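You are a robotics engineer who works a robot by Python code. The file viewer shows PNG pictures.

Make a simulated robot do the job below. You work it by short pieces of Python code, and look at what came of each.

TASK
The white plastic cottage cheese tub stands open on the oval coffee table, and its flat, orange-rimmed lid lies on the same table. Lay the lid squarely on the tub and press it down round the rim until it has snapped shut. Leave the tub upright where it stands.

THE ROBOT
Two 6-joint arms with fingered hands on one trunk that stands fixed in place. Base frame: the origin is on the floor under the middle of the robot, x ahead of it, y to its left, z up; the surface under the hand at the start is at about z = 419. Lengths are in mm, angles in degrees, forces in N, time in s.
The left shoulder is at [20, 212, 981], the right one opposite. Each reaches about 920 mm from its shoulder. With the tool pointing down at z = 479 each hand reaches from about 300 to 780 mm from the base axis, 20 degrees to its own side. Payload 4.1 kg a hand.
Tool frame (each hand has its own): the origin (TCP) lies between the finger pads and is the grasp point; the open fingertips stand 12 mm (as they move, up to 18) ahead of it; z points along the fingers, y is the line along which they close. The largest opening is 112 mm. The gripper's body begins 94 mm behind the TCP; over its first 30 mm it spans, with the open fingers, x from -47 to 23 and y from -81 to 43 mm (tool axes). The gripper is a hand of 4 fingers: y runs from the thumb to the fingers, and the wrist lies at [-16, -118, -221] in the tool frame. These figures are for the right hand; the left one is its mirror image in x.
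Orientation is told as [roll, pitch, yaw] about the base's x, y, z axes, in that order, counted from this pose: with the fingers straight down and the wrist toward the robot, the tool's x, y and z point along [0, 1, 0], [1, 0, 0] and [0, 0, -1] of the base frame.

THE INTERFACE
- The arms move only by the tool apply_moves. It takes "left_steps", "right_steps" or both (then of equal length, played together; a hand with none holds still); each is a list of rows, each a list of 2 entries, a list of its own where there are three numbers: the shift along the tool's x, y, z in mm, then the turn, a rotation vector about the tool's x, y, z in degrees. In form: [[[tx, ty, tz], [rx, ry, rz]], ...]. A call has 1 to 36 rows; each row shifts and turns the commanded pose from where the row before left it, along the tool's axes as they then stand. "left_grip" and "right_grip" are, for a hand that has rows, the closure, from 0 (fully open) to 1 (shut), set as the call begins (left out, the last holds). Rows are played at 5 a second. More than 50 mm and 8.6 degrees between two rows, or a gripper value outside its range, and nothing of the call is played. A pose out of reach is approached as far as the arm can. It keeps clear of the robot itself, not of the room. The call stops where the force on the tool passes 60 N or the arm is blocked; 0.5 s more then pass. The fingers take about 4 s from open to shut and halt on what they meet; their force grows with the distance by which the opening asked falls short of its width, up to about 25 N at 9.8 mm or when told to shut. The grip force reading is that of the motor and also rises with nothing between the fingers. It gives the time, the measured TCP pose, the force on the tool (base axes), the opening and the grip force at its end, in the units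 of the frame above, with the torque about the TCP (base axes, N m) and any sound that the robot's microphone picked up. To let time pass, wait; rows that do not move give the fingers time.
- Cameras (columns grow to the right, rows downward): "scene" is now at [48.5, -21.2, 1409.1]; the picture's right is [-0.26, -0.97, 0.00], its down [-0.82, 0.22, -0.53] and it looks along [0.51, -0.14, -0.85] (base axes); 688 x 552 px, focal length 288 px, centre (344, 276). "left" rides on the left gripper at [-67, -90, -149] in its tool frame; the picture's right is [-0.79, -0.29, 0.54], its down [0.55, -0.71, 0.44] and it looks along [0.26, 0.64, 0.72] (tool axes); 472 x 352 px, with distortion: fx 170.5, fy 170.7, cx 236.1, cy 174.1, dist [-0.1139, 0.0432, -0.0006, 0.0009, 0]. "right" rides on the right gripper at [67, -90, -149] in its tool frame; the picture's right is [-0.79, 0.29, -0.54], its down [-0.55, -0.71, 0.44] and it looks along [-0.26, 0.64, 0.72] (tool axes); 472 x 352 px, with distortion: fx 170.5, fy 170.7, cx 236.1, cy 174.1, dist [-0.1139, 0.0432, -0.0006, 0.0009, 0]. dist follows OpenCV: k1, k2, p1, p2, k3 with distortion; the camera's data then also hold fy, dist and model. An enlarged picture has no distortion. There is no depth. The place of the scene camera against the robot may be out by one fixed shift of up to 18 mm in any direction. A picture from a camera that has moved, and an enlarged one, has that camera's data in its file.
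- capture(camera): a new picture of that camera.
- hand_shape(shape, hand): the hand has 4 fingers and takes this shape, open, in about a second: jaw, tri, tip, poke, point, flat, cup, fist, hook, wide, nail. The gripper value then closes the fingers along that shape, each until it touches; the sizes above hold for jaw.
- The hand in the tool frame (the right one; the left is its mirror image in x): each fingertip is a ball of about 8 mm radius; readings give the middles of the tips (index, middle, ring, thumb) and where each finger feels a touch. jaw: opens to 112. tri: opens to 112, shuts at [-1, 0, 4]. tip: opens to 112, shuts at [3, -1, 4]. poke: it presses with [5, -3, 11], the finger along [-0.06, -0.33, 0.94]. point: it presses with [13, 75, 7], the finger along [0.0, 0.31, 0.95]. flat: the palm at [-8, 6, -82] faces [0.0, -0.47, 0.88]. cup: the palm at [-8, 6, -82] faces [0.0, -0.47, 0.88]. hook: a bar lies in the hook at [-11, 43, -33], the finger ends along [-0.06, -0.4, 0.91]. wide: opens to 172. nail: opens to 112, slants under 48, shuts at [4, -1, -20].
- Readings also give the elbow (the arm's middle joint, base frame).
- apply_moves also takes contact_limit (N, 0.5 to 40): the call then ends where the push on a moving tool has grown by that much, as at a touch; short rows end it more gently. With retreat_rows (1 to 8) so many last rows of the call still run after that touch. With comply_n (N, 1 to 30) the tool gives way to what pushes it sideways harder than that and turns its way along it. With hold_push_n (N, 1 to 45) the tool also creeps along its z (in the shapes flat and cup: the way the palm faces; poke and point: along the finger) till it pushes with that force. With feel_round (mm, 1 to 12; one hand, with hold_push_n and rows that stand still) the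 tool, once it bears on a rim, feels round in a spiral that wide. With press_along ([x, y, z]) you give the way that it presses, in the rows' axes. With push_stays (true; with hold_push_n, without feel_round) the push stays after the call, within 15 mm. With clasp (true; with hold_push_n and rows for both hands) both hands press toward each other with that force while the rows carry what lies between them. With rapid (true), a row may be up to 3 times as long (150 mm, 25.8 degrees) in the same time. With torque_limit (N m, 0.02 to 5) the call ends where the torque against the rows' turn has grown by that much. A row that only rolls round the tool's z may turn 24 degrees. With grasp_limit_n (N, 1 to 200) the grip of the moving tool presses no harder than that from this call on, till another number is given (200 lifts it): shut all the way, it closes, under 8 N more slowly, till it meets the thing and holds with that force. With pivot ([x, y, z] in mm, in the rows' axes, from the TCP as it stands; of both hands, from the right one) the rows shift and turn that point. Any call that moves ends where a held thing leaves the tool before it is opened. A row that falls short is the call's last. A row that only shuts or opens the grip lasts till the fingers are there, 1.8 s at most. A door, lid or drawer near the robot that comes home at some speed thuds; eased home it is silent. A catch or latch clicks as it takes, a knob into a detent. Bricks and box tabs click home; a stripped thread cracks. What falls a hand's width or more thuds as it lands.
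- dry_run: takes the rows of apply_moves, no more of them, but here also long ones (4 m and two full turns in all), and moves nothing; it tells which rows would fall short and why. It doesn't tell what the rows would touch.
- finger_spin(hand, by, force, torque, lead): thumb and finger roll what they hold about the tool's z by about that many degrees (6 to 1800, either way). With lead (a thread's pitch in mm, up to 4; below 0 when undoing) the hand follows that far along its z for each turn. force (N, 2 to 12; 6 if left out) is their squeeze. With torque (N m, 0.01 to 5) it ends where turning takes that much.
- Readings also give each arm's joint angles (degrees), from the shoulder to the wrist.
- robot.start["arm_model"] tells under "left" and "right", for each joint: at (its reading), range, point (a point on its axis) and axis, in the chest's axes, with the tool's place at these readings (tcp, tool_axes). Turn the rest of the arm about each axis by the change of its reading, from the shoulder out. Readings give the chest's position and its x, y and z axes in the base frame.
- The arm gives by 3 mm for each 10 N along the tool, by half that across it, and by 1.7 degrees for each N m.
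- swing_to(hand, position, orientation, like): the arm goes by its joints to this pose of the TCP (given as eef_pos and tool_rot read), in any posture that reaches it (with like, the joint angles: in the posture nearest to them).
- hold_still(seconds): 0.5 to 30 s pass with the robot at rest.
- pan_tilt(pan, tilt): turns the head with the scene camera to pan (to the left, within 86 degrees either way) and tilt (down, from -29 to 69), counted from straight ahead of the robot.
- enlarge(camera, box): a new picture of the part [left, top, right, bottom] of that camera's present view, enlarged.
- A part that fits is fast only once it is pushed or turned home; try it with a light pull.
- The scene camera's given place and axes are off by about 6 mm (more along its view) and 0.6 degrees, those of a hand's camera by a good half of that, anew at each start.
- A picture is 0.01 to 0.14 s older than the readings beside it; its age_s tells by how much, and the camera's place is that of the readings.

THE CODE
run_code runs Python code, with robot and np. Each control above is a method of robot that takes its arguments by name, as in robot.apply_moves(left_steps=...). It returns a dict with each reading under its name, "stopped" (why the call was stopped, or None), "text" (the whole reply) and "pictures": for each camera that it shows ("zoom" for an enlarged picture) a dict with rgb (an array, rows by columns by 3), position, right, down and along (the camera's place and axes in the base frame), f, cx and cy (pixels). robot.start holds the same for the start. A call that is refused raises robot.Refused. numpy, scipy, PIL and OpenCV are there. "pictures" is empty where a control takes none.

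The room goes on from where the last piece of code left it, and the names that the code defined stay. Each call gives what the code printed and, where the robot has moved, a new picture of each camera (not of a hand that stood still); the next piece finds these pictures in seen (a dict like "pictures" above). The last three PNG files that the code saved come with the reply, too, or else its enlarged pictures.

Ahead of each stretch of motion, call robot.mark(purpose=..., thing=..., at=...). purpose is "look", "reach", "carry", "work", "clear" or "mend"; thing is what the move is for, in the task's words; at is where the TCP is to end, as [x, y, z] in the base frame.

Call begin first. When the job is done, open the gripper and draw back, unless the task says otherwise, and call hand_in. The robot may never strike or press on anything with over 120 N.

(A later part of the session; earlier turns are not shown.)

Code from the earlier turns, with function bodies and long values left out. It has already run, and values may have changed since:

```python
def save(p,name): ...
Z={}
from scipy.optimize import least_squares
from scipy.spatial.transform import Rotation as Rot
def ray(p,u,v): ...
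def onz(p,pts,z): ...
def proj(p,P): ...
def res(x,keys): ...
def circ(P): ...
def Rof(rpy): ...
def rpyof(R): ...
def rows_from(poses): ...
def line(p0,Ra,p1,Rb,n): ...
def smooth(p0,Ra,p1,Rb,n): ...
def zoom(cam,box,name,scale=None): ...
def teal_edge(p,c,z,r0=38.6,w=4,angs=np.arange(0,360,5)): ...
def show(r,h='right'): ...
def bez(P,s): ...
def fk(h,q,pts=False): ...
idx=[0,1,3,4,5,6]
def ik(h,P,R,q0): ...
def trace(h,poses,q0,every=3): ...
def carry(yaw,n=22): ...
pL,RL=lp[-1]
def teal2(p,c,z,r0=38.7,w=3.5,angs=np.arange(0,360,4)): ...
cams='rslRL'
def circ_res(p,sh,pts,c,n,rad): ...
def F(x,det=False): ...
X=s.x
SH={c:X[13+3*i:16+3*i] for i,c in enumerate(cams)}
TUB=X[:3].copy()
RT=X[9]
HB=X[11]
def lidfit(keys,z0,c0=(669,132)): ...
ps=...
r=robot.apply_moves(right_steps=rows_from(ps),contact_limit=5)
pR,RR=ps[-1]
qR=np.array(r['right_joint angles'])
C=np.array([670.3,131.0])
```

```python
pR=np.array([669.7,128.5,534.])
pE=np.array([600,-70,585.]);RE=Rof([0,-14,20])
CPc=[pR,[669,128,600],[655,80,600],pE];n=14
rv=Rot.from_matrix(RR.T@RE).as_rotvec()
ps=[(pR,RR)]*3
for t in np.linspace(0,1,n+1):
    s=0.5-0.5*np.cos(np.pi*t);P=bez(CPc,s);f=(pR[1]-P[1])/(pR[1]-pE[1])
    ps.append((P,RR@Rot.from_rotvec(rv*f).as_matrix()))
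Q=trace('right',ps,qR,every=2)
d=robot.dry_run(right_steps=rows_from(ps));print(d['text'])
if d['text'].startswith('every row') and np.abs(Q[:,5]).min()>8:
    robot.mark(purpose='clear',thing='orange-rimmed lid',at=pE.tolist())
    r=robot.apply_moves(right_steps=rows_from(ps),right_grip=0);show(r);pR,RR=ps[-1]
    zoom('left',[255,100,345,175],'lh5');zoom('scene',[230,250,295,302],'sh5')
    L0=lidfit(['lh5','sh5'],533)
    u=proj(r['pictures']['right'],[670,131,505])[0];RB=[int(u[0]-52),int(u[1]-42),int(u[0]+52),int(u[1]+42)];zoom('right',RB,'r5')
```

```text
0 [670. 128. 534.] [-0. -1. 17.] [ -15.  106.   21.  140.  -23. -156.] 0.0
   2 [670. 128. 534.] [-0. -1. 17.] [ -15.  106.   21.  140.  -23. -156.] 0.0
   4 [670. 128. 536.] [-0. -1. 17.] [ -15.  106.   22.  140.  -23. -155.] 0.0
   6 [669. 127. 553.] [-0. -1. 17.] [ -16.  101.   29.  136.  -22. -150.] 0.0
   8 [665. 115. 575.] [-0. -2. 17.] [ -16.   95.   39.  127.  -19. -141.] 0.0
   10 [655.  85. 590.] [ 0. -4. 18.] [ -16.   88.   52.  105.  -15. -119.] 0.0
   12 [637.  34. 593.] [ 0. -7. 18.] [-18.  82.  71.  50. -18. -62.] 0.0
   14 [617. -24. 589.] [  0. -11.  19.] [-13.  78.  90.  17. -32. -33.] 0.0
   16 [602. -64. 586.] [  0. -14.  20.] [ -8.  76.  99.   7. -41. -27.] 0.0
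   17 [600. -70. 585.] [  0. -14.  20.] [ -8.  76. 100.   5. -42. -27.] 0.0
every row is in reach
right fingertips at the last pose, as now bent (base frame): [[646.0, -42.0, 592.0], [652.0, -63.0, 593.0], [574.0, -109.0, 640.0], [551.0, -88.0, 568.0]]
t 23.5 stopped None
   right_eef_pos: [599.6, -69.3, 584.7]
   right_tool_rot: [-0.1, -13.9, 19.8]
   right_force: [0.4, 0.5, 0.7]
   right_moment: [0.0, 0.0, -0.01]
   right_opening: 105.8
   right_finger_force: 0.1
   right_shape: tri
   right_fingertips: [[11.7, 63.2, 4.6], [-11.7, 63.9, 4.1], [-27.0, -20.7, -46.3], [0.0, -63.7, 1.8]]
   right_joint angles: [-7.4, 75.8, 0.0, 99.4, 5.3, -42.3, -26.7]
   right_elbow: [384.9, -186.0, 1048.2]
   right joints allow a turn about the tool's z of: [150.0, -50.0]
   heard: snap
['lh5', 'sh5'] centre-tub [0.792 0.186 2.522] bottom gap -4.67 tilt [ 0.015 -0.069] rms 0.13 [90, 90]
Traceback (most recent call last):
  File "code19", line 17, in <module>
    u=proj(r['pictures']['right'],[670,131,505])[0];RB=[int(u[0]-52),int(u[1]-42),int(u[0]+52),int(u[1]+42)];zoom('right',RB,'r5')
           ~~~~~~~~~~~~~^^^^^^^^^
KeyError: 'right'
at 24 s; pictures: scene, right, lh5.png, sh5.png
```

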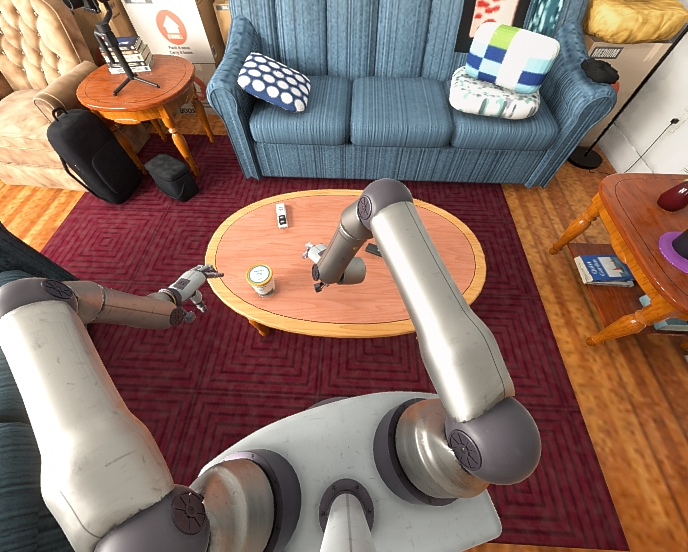

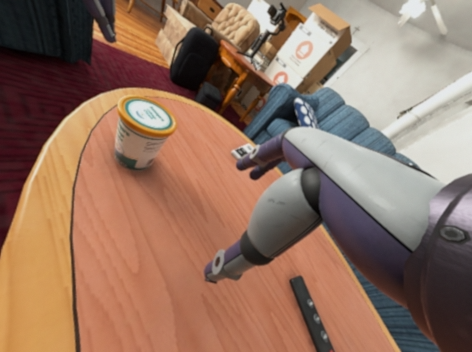

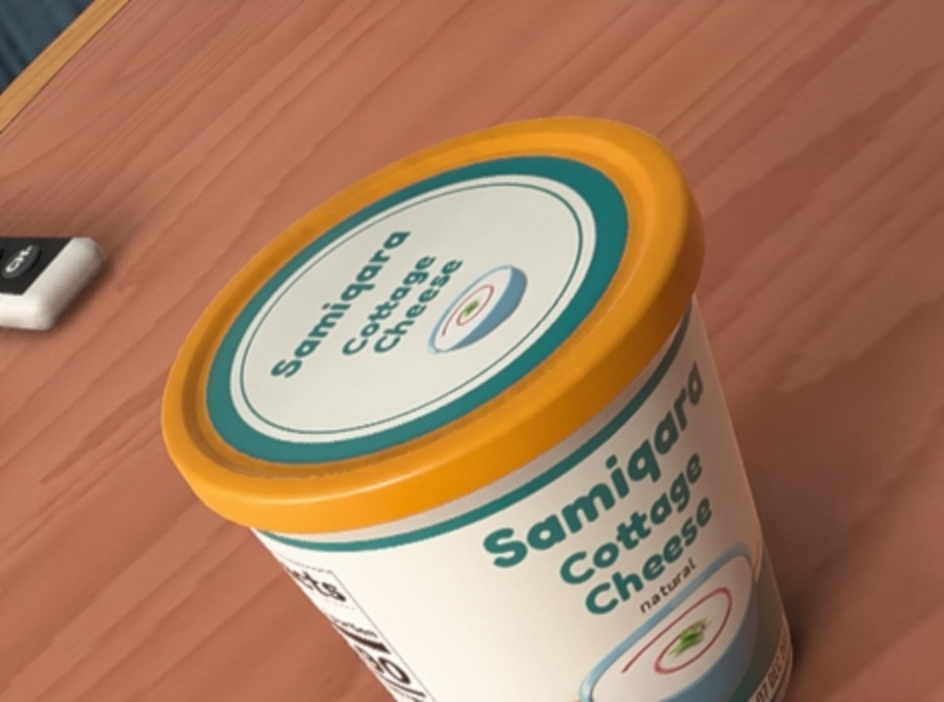

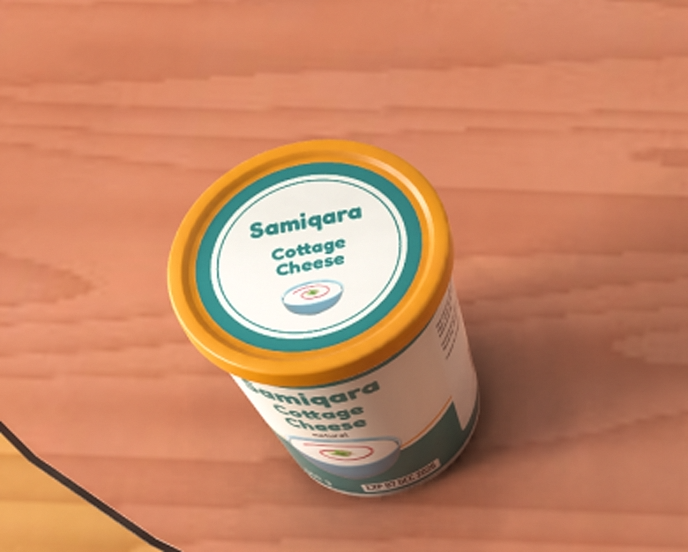

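```python
RB=[100,88,190,175];zoom('right',RB,'r5');RB2=[110,92,180,145];zoom('right',RB2,'r5b')
robot.mark(purpose='reach',thing='rim of the lid',at=[632,146,552])
r=robot.hand_shape(shape='poke',hand='left');show(r,'left')
```

```text
t 28.0 stopped None
   left_eef_pos: [612.6, 289.2, 571.8]
   left_tool_rot: [-0.2, -15.0, -30.1]
   left_force: [0.6, 0.5, -0.2]
   left_moment: [0.0, 0.01, 0.01]
   left_opening: 0.0
   left_finger_force: 0.0
   left_shape: poke
   left_fingertips: [[-5.3, -4.3, 1.7], [10.5, -13.5, -31.4], [28.5, -17.0, -34.7], [-17.8, 2.2, -39.0]]
   left_joint angles: [23.9, 69.1, 0.0, 96.2, -50.0, -33.7, -8.7]
   left_elbow: [349.6, 382.4, 1022.1]
at 28 s; pictures: scene, left, r5.png, r5b.png
```

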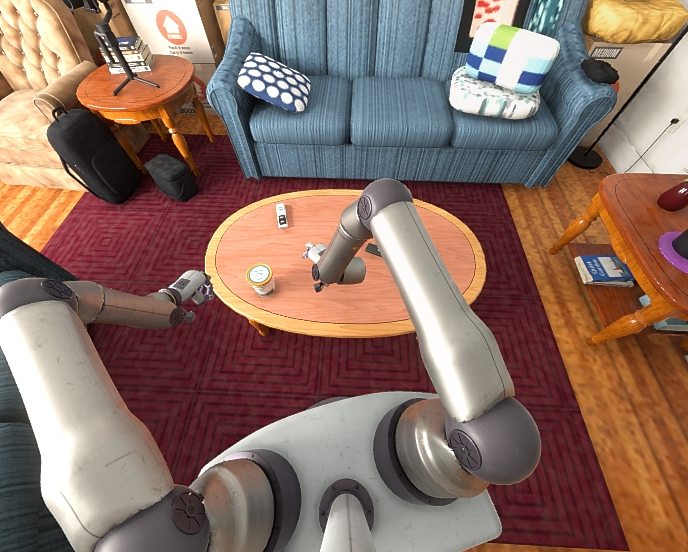

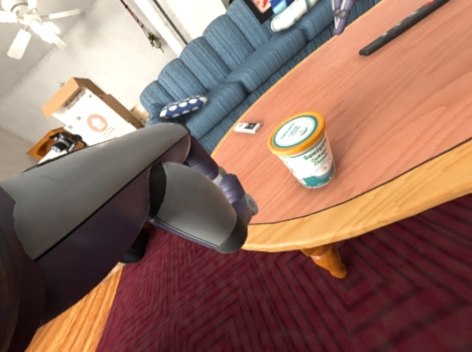

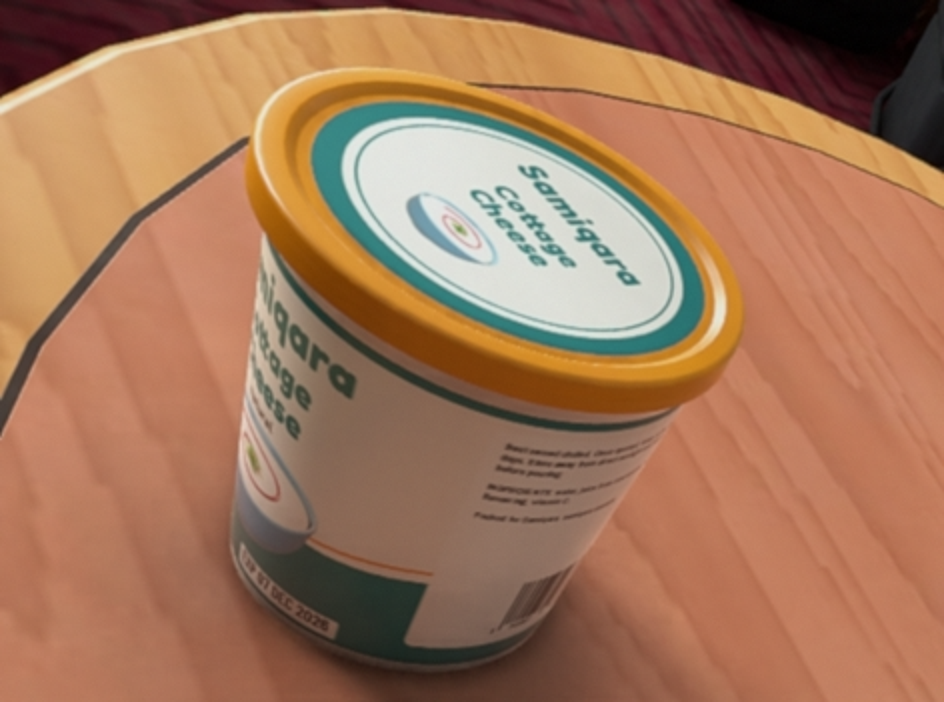

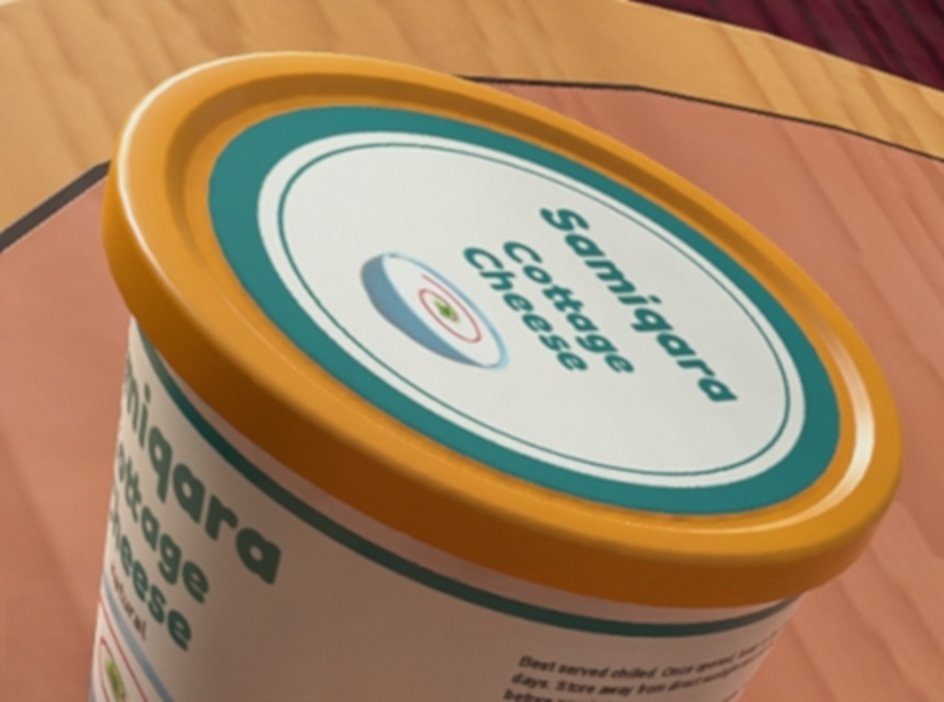

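```python
TIP=np.array([-5.3,-4.3,1.7]);RP=Rof([-3,-18,-25]);print(RP@[.06,-.33,.94])
C=np.array([670.0,130.8]);ZT=534.5
def rimpose(a,h,rad=41.5): return np.r_[C+rad*np.array([np.cos(np.radians(a)),np.sin(np.radians(a))]),ZT+8+h]-RP@TIP
tgt=rimpose(120,8);n=9
rv=Rot.from_matrix(RL.T@RP).as_rotvec();ps=[]
for t in np.linspace(0,1,n+1):
    s=0.5-0.5*np.cos(np.pi*t);ps.append((bez([pL,tgt+[-5,20,24],tgt],s),RL@Rot.from_rotvec(rv*s).as_matrix()))
robot.mark(purpose='reach',thing='rim of the lid',at=tgt.round().tolist())
r=robot.apply_moves(left_steps=rows_from(ps));show(r,'left');pL,RL=ps[-1];print(pL)
zoom('right',[100,75,190,150],'r6');zoom('left',[215,150,345,275],'l6');zoom('scene',[230,250,295,302],'sh6')
```

```text
[-0.016  0.019 -0.998]
t 30.3 stopped None
   left_eef_pos: [656.1, 169.8, 552.9]
   left_tool_rot: [-3.0, -18.1, -25.1]
   left_force: [0.0, 0.0, -0.7]
   left_moment: [0.01, 0.0, 0.02]
   left_opening: 0.0
   left_finger_force: 0.2
   left_shape: poke
   left_fingertips: [[-5.7, 0.5, 3.0], [11.3, -16.1, -35.3], [26.8, -20.4, -44.5], [-6.4, -3.5, -44.2]]
   left_joint angles: [10.4, 78.5, 0.0, 88.2, -29.9, -35.9, -11.6]
   left_elbow: [386.8, 285.0, 993.4]
   left joints allow a turn about the tool's z of: [70.0, -140.0]
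[654.833 170.075 553.18 ]
at 31 s; pictures: scene, left, r6.png, l6.png, sh6.png
```

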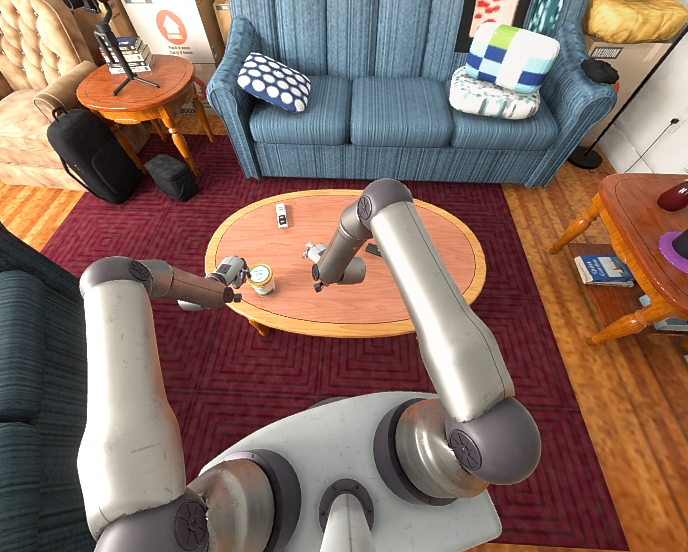

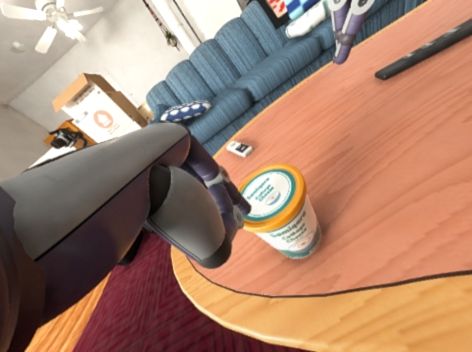

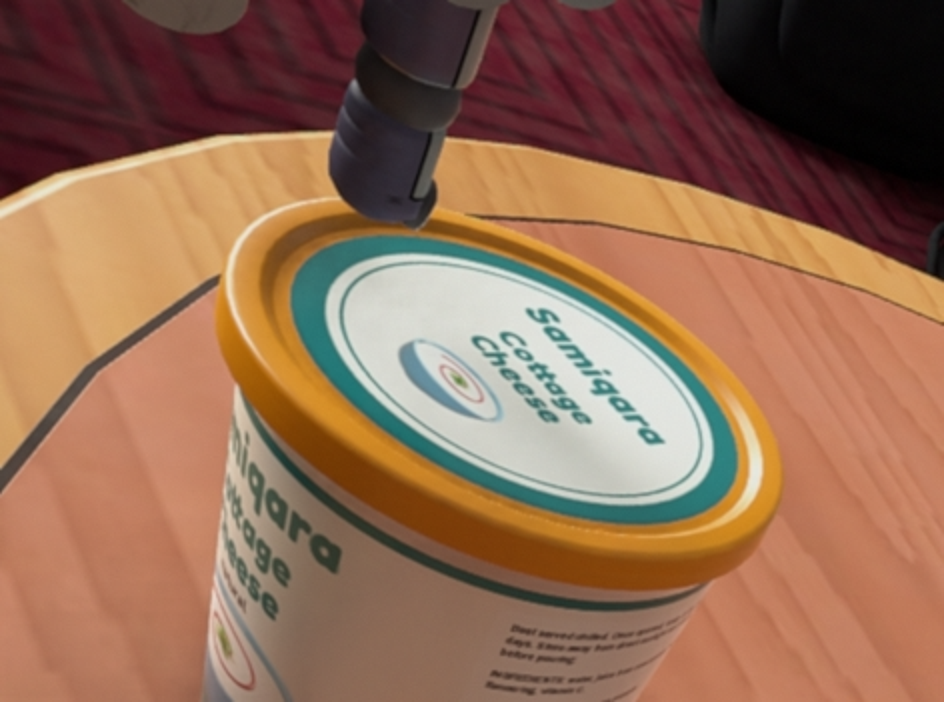

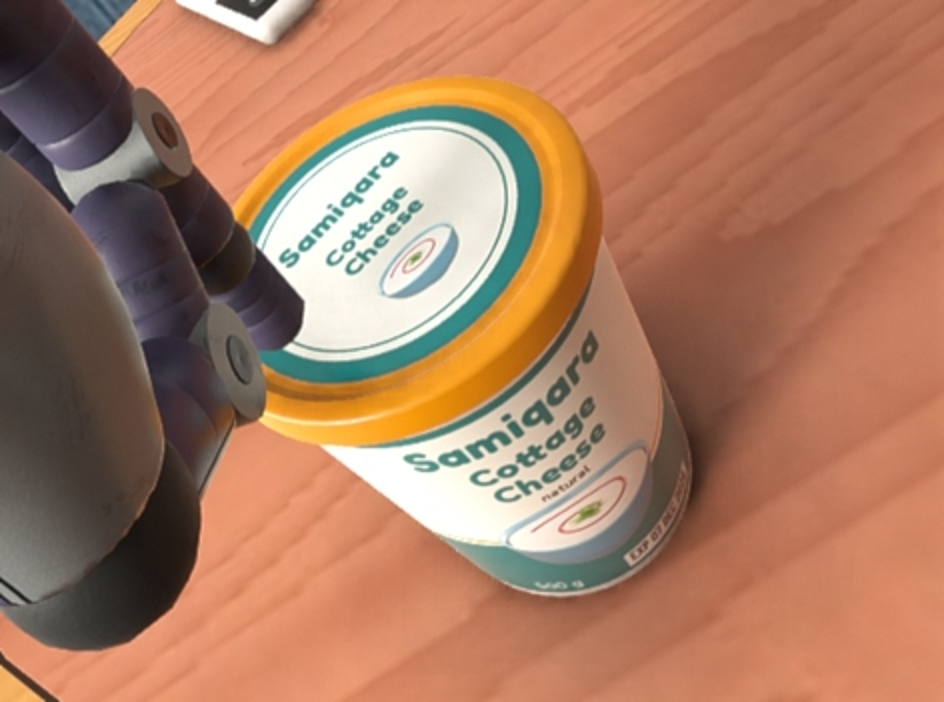

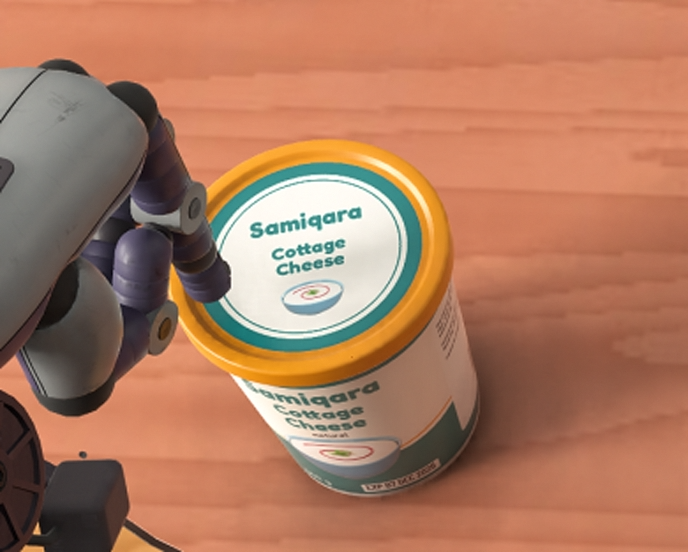

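```python
k='r5b';c=L0[:2]
for it in range(3):
    t=teal2(Z[k],c,L0[2],w=5 if it==0 else 3);c=circ(onz(Z[k],t,L0[2]))[0][:2]
s=least_squares(lambda sh:circ_res(Z[k],sh,t,L0[:3],np.array([L0[3],L0[4],1]),RT),np.zeros(3));SH['r']=s.x;print(s.x,s.fun.std())
lidfit(['r6','sh6'],533)
def tri(o):
    A=np.zeros((3,3));b=np.zeros(3)
    for k,u,v in o:
        d=ray(Z[k],u,v)[0];M=np.eye(3)-np.outer(d,d);A+=M;b+=M@(Z[k]['position']+SH[k[0]])
    return np.linalg.solve(A,b)
tp=tri([('sh6',208,279),('r6',386/2,170/2)]);print('tip seen',tp,'rel lid',tp-L0[:3])
TIP=np.array(r['left_fingertips'][0]);tq=np.array(r['left_eef_pos'])+Rof(r['left_tool_rot'])@TIP;print('tip read',tq,'lid in left frame',tq-(tp-L0[:3]))
```

```text
[1.024 0.894 1.207] 0.06908326411078185
['r6', 'sh6'] centre-tub [0.666 0.172 2.774] bottom gap -4.42 tilt [0.042 0.236] rms 0.04 [89, 77]
tip seen [656.656 162.901 552.736] rel lid [-14.01   30.273  19.991]
tip read [654.808 163.946 550.491] lid in left frame [668.818 133.673 530.5  ]
at 31 s; pictures: none, as the robot has not moved
```

```python
C=np.array([669.5,132.5])
robot.mark(purpose='work',thing='rim of the lid',at=rimpose(120,0).round().tolist())
ps=[(pL,RP)]+[(rimpose(120,h),RP) for h in [5,2]+list(np.arange(0,-16,-1.5))]
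r=robot.apply_moves(left_steps=rows_from(ps),contact_limit=22);show(r,'left')
zoom('right',[100,75,190,150],'r7');zoom('scene',[230,250,295,302],'sh7');lidfit(['r7','sh7'],532);print(rimpose(120,0))
```

```text
t 34.5 stopped stopped in row 13 (left hand): the force on the tool changed by as much as was asked; the commanded pose now lies on the row's line, as far along as the tool got
   left_eef_pos: [651.8, 174.5, 544.0]
   left_tool_rot: [-3.2, -18.3, -24.9]
   left_force: [1.0, 0.9, 2.1]
   left_moment: [0.0, 0.03, 0.02]
   left_opening: 0.0
   left_finger_force: 0.0
   left_shape: poke
   left_fingertips: [[-6.8, 1.2, 3.9], [11.3, -16.1, -35.3], [26.8, -20.4, -44.5], [-7.1, -4.3, -45.5]]
   left_touch: [[-7.4, 2.1, 11.9], -, -, -]
   left_joint angles: [11.4, 79.5, 0.0, 88.0, -30.9, -37.1, -11.7]
   left_elbow: [380.2, 292.2, 985.4]
   left joints allow a turn about the tool's z of: [70.0, -140.0]
   stopped in row 13 (left hand): the force on the tool changed by as much as was asked; the commanded pose now lies on the row's line, as far along as the tool got
['r7', 'sh7'] centre-tub [0.95  0.197 2.782] bottom gap -4.41 tilt [0.002 0.277] rms 0.05 [80, 72]
[650.036 174.294 544.911]
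at 35 s; pictures: scene, left, r7.png, sh7.png
```

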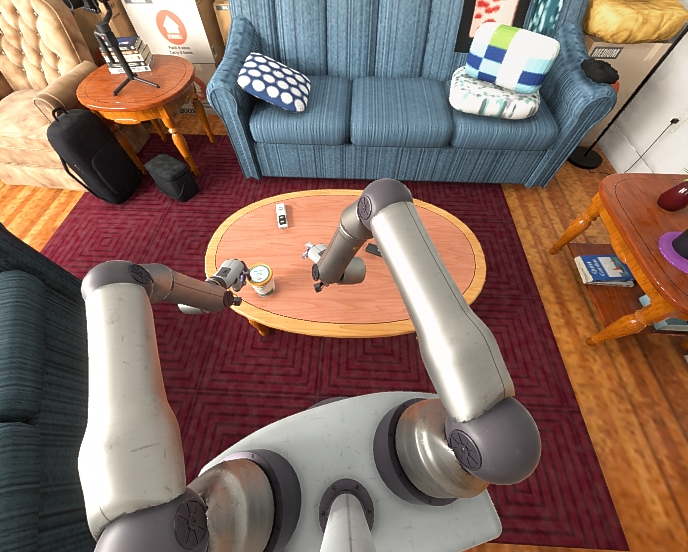

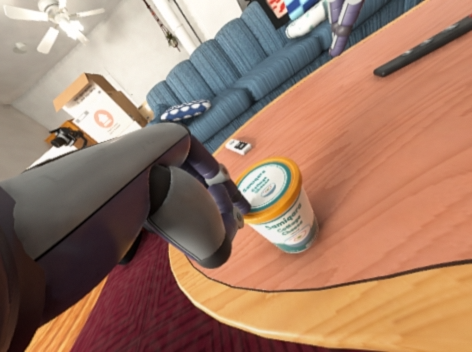

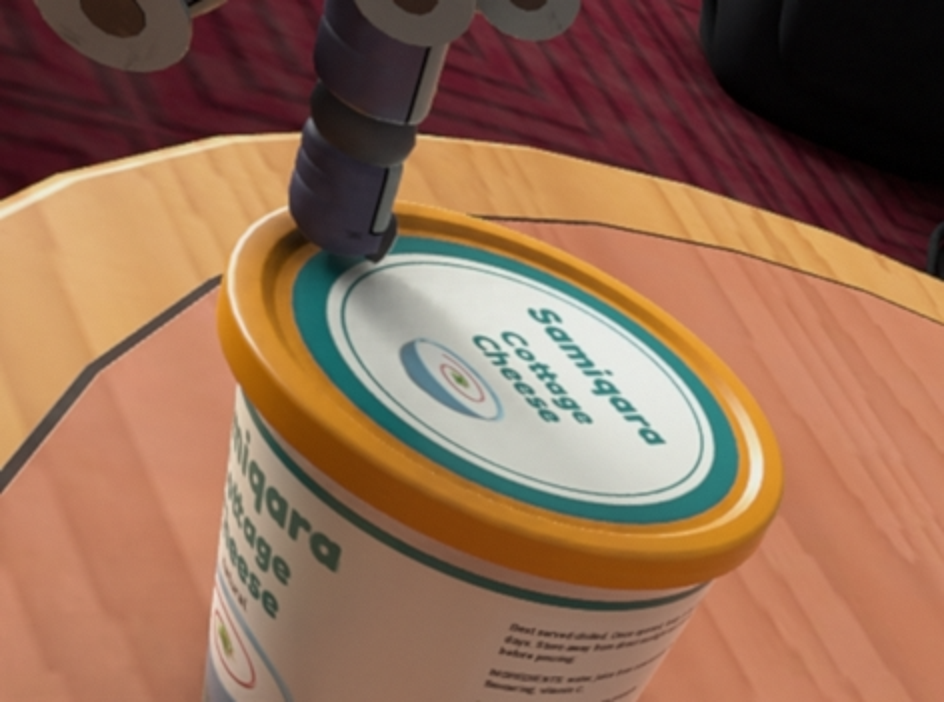

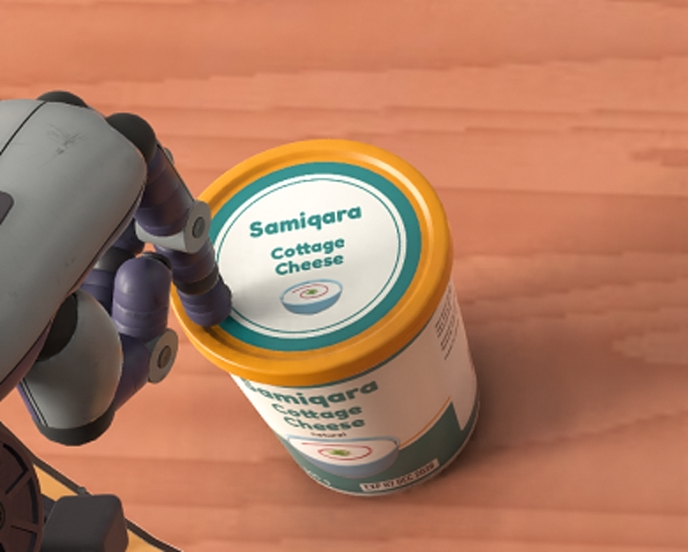

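```python
def press(a0,a1,zc,lim=24):
    p0=rimpose(a0,0);p0[2]=zc
    ps=[(p0,RP),(rimpose(a0,4),RP),(rimpose(a0+(a1-a0)*.2,8),RP),(rimpose(a0+(a1-a0)*.8,8),RP),(rimpose(a1,4),RP)]
    ps+=[(rimpose(a1,h),RP) for h in np.arange(0,-21,-2.)]
    r=robot.apply_moves(left_steps=rows_from(ps),contact_limit=lim)
    print(a1,r['t'],r['stopped'],r['left_eef_pos'],r['left_force'],r['left_fingertips'][0],[l for l in r['text'].split('\n') if 'heard' in l])
    return r
robot.mark(purpose='work',thing='rim of the lid',at=rimpose(0,0).round().tolist())
a=120
for a1 in (60,0):
    r=press(a,a1,r['left_eef_pos'][2]);a=a1
    zoom('right',[100,75,190,150],'r8');zoom('scene',[230,250,295,302],'sh8');lidfit(['r8','sh8'],532)
    if not r['stopped']: break
```

```text
60 39.7 stopped in row 14 (left hand): the force on the tool changed by as much as was asked; the commanded pose now lies on the row's line, as far along as the tool got [697.1, 175.7, 543.4] [-0.4, -0.1, 2.4] [-6.8, 1.2, 3.9] []
['r8', 'sh8'] centre-tub [0.524 0.263 2.676] bottom gap -4.52 tilt [0.059 0.201] rms 0.05 [82, 89]
0 45.4 None [725.1, 140.1, 536.9] [3.8, 1.2, 19.9] [-5.2, 5.6, 5.1] []
['r8', 'sh8'] centre-tub [11.125 -1.128  5.468] bottom gap -1.72 tilt [6.404 0.121] rms 0.32 [53, 54]
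at 46 s; pictures: scene, left, r8.png, sh8.png
```

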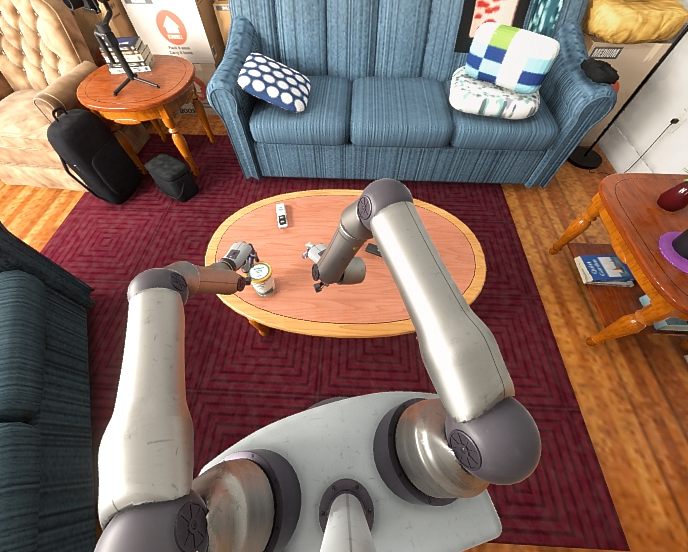

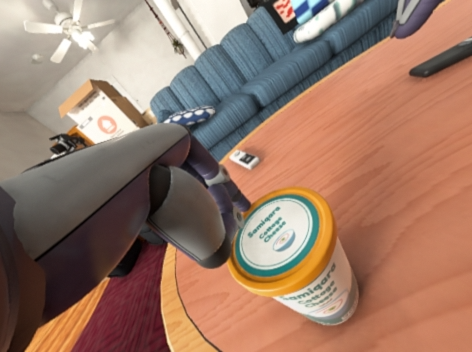

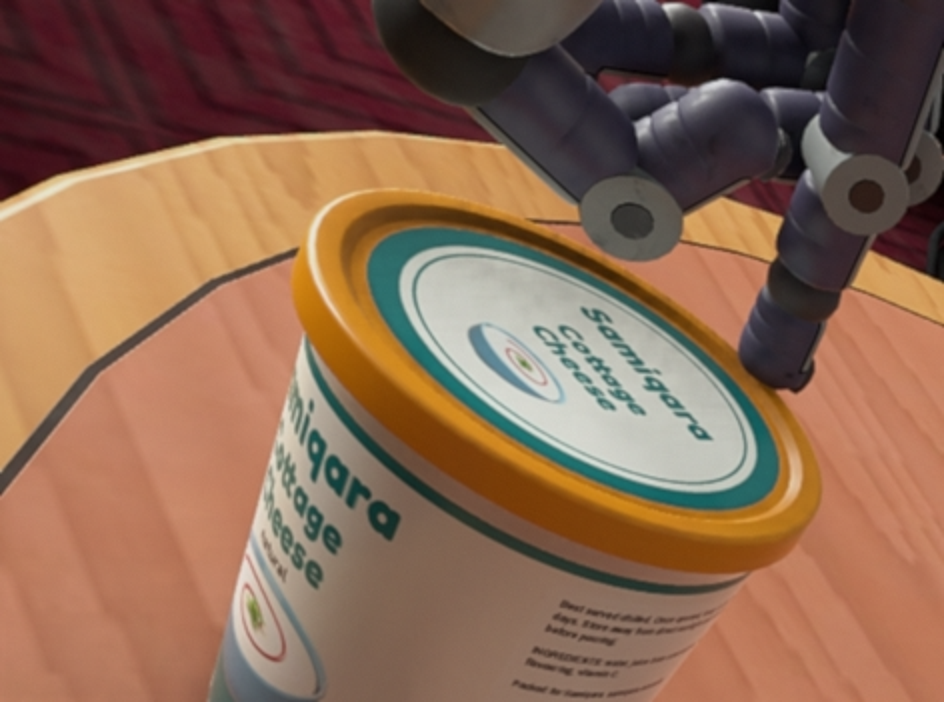

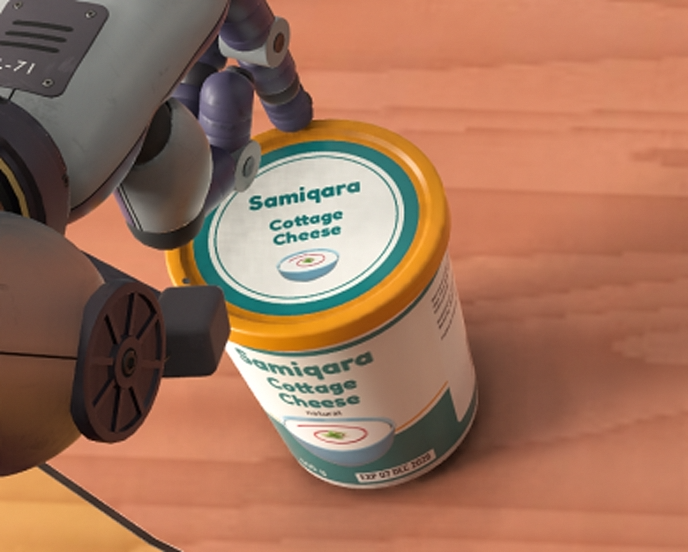

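```python
show(r,'left');print(rimpose(0,-20))
robot.mark(purpose='mend',thing='cottage cheese tub',at=rimpose(0,6).round().tolist())
def drows(R,ds): return [[(R.T@np.array(d,float)).tolist(),[0,0,0]] for d in ds]
r=robot.apply_moves(left_steps=drows(RP,[[-0.6,0,1.6]]*10+[[0,0,2]]*2+[[0,0,3]]*2));show(r,'left');print(rimpose(0,6)-[6,0,0])
zoom('right',[100,75,190,175],'r9');zoom('scene',[230,250,295,302],'sh9');lidfit(['r9','sh9'],532);
```

```text
t 45.4 stopped None
   left_eef_pos: [725.1, 140.1, 536.9]
   left_tool_rot: [-3.2, -20.5, -24.7]
   left_force: [3.8, 1.2, 19.9]
   left_moment: [-0.19, -0.1, 0.06]
   left_opening: 0.0
   left_finger_force: 0.1
   left_shape: poke
   left_fingertips: [[-5.2, 5.6, 5.1], [11.3, -16.1, -35.3], [26.8, -20.4, -44.5], [-7.1, -4.3, -45.5]]
   left_touch: [[-6.1, 2.9, 8.7], -, -, -]
   left_joint angles: [8.0, 88.5, 0.0, 66.7, -36.9, -28.5, -0.7]
   left_elbow: [389.8, 252.1, 934.8]
   left joints allow a turn about the tool's z of: [20.0, -100.0]
[712.286 138.354 524.911]
t 49.4 stopped None
   left_eef_pos: [711.6, 140.6, 550.2]
   left_tool_rot: [-3.2, -19.4, -24.9]
   left_force: [0.2, -0.4, 0.8]
   left_moment: [-0.02, 0.0, -0.04]
   left_opening: 0.0
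   left_finger_force: 0.1
   left_shape: poke
   left_fingertips: [[-5.8, -0.5, 2.9], [11.3, -16.1, -35.3], [26.8, -20.4, -44.5], [-7.1, -4.3, -45.5]]
   left_joint angles: [7.1, 84.9, 0.0, 72.6, -33.4, -29.0, -3.8]
   left_elbow: [387.8, 253.3, 961.8]
   left joints allow a turn about the tool's z of: [30.0, -110.0]
[706.286 138.354 550.911]
['r9', 'sh9'] centre-tub [-5.917  1.316  2.603] bottom gap -4.59 tilt [0.032 0.274] rms 0.05 [78, 79]
at 50 s; pictures: scene, left, r9.png, sh9.png
```

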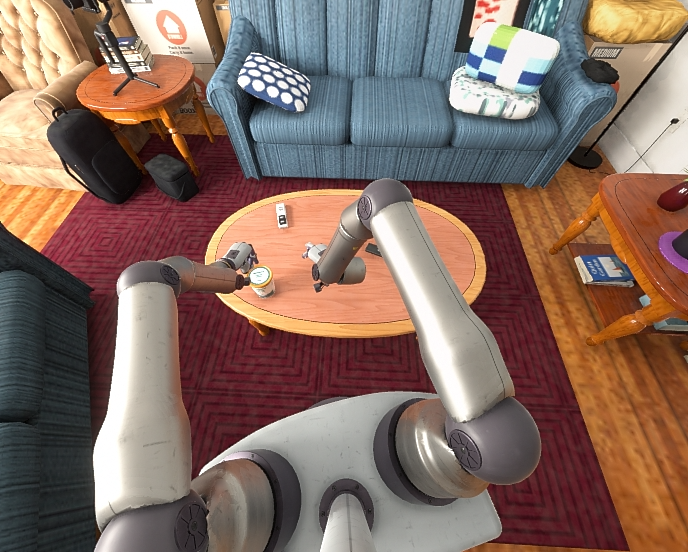

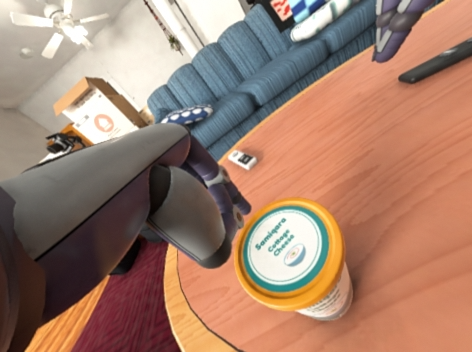

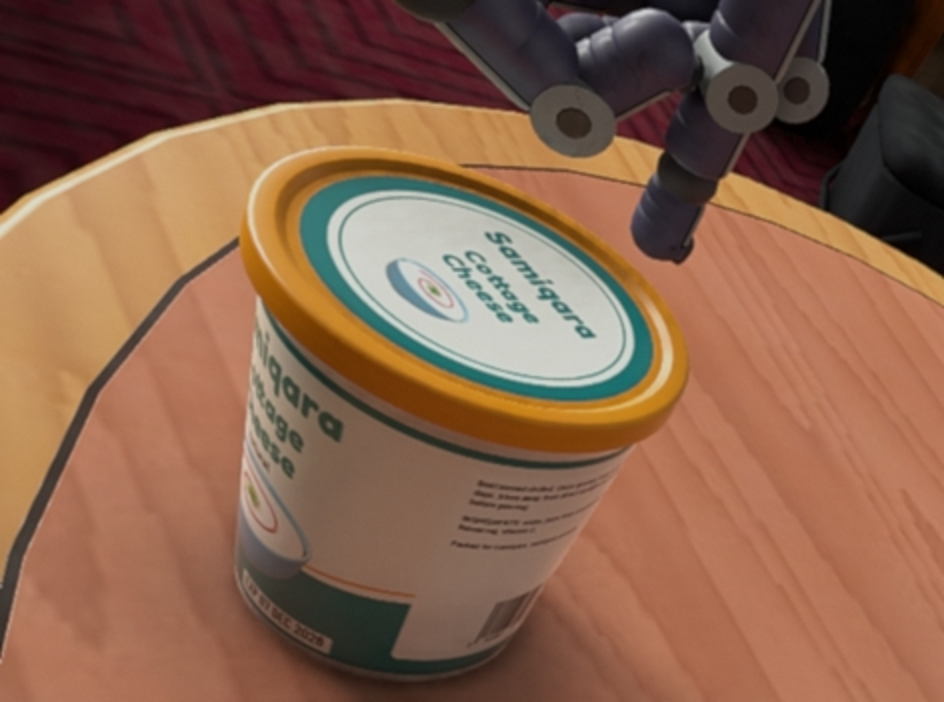

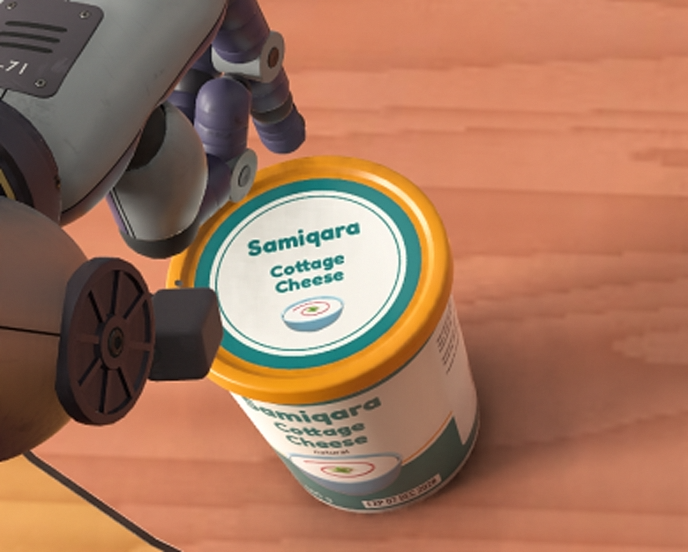

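```python
def updC(x):
    global C
    C=np.array([669.5,132.5])+(x[:2]-TUB[:2]-[0.67,0.17])
x=lidfit(['r9','sh9'],532,c0=(664,133));updC(x)
def press2(r,a1,rad,lim=24,touching=True):
    p0=np.array(r['left_eef_pos']);Ra=Rof(r['left_tool_rot']);t=rimpose(a1,0,rad)
    rv=Rot.from_matrix(Ra.T@RP).as_rotvec();ps=[(p0,Ra)]
    for f,h in ([(0,4)] if touching else [])+[(.2,8),(.8,8),(1,5),(1,2)]:
        P=p0+(t-p0)*f;P[2]=t[2]+h;ps.append((P,Ra@Rot.from_rotvec(rv*f).as_matrix()))
    ps+=[(t+[0,0,h],RP) for h in np.arange(-1,-20,-2.)]
    r=robot.apply_moves(left_steps=rows_from(ps),contact_limit=lim)
    print(a1,r['t'],r['stopped'],'aim',t,r['left_eef_pos'],r['left_tool_rot'],r['left_force'],r['left_fingertips'][0],[l for l in r['text'].split('\n') if 'heard' in l])
    return r
robot.mark(purpose='work',thing='rim of the lid',at=rimpose(180,0).round().tolist())
for a1,rad,tc in ((-60,38,False),(-120,40.5,True),(180,41.5,True)):
    r=press2(r,a1,rad,touching=tc)
    zoom('right',[100,75,190,175],'r9');zoom('scene',[230,250,295,302],'sh9');x=lidfit(['r9','sh9'],532,c0=x[:2])
    if not r['stopped'] or np.degrees(np.abs(x[3:])).max()>1.2: break
    updC(x)
```

```text
['r9', 'sh9'] centre-tub [-5.913  1.319  2.6  ] bottom gap -4.59 tilt [0.033 0.275] rms 0.05 [78, 79]
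-60 54.7 stopped in row 14 (left hand): the force on the tool changed by as much as was asked; the commanded pose now lies on the row's line, as far along as the tool got aim [683.203 106.594 544.911] [689.1, 104.8, 542.6] [-3.1, -19.5, -25.0] [-1.0, 0.0, 5.6] [-5.9, -2.8, 1.9] []
['r9', 'sh9'] centre-tub [-7.011  1.011  3.056] bottom gap -4.14 tilt [0.175 0.478] rms 0.18 [67, 26]
-120 60.0 stopped in row 13 (left hand): the force on the tool changed by as much as was asked; the commanded pose now lies on the row's line, as far along as the tool got aim [642.854 104.121 544.911] [645.8, 102.6, 542.2] [-3.3, -18.9, -25.0] [-0.4, -1.3, 1.2] [-6.4, 0.7, 3.3] []
code3:36: RuntimeWarning: Mean of empty slice.
  s=least_squares(lambda x:np.hypot(P[:,0]-x[0],P[:,1]-x[1])-x[2],[*P[:,:2].mean(0),40]); return s.x.round(1),np.std(s.fun).round(2)
numpy/_core/_methods.py:136: RuntimeWarning: invalid value encountered in divide
  ret = um.true_divide(
Traceback (most recent call last):
  File "code26", line 18, in <module>
    zoom('right',[100,75,190,175],'r9');zoom('scene',[230,250,295,302],'sh9');x=lidfit(['r9','sh9'],532,c0=x[:2])
                                                                                ~~~~~~^^^^^^^^^^^^^^^^^^^^^^^^^^^
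  File "code16", line 8, in lidfit
    t=teal2(Z[k],c,z,w=5 if it==0 else 3);c=circ(onz(Z[k],t,z))[0][:2]
                                            ~~~~^^^^^^^^^^^^^^^
  File "code3", line 36, in circ
    s=least_squares(lambda x:np.hypot(P[:,0]-x[0],P[:,1]-x[1])-x[2],[*P[:,:2].mean(0),40]); return s.x.round(1),np.std(s.fun).round(2)
ValueError: Initial guess is outside of provided bounds
at 60 s; pictures: scene, left, r9.png, sh9.png
```

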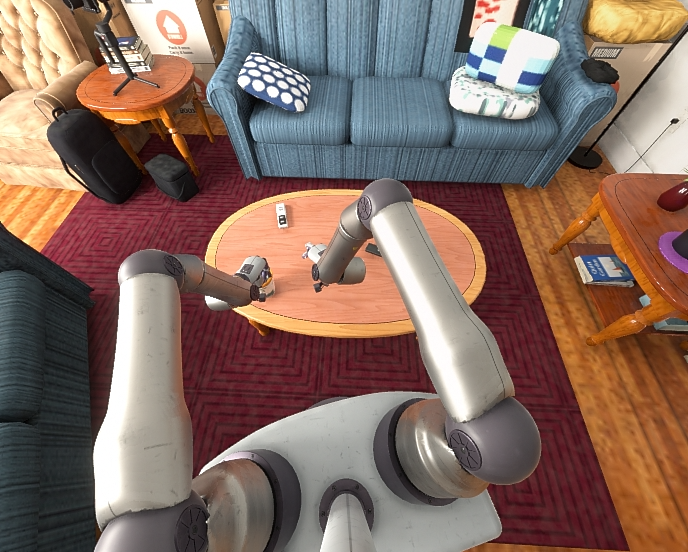

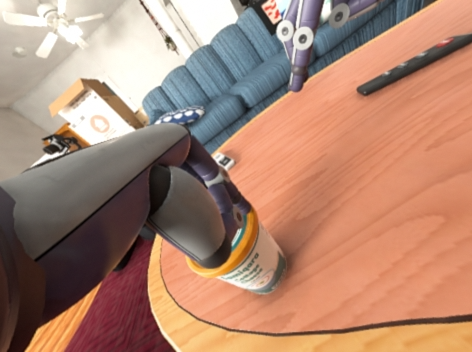

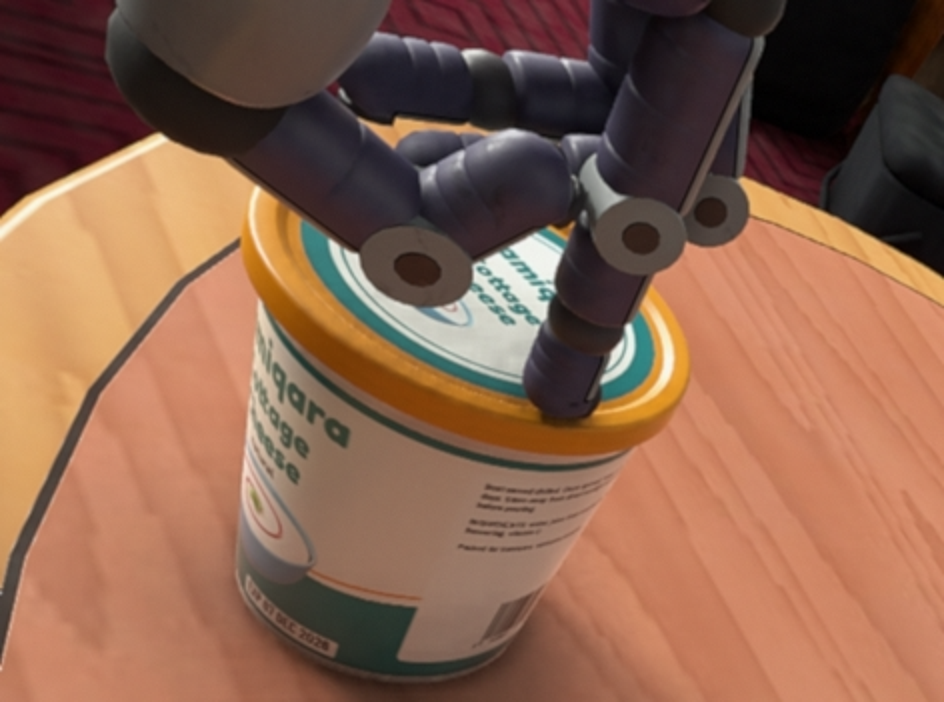

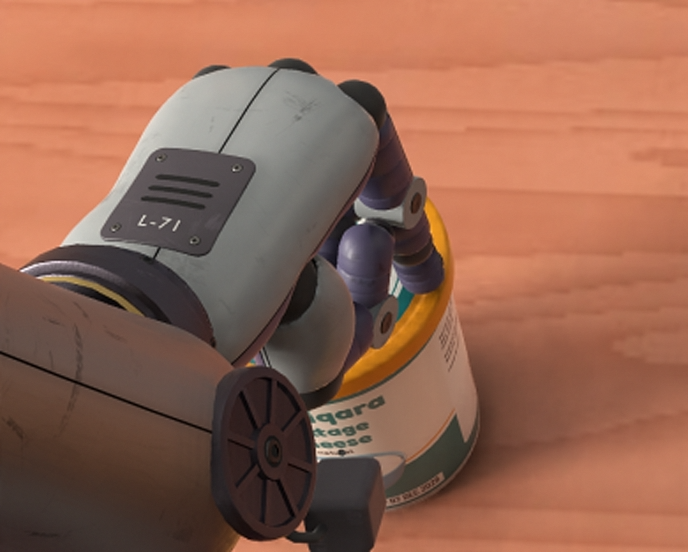

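```python
r=press2(r,180,40.5)
zoom('right',[100,75,190,175],'r9');x=lidfit(['r9'],532,c0=(664,133))
qL=np.array(r['left_joint angles'])
for yaw in (-25,-15,-5):
    for z in (575,535):
        q,e=ik('left',np.array([663,133,z]),Rof([0,-1,yaw]),qL);print(yaw,z,q[idx].round(),round(e,1))
```

```text
180 67.0 stopped in row 14 (left hand): the force on the tool changed by as much as was asked; the commanded pose now lies on the row's line, as far along as the tool got aim [622.604 139.195 544.911] [624.5, 137.8, 543.1] [-3.1, -17.9, -25.2] [0.0, 0.0, 2.4] [-6.4, 0.7, 3.3] []
['r9'] centre-tub [-6.009  1.062  2.462] bottom gap -4.73 tilt [-0.124  0.348] rms 0.04 [70]
-25 575 [ -0.  77.  71.  16.  -3. -47.] 5.5
-25 535 [  1.  83.  66.  15.  -3. -48.] 2.1
-15 575 [   6.   77.   64.  112.   -3. -141.] 0.0
-15 535 [   8.   83.   59.  111.   -2. -141.] 0.0
-5 575 [   1.   77.   65.   83.  -12. -100.] 0.0
-5 535 [  2.  83.  60.  79. -12. -96.] 0.0
at 67 s; pictures: scene, left, r9.png
```

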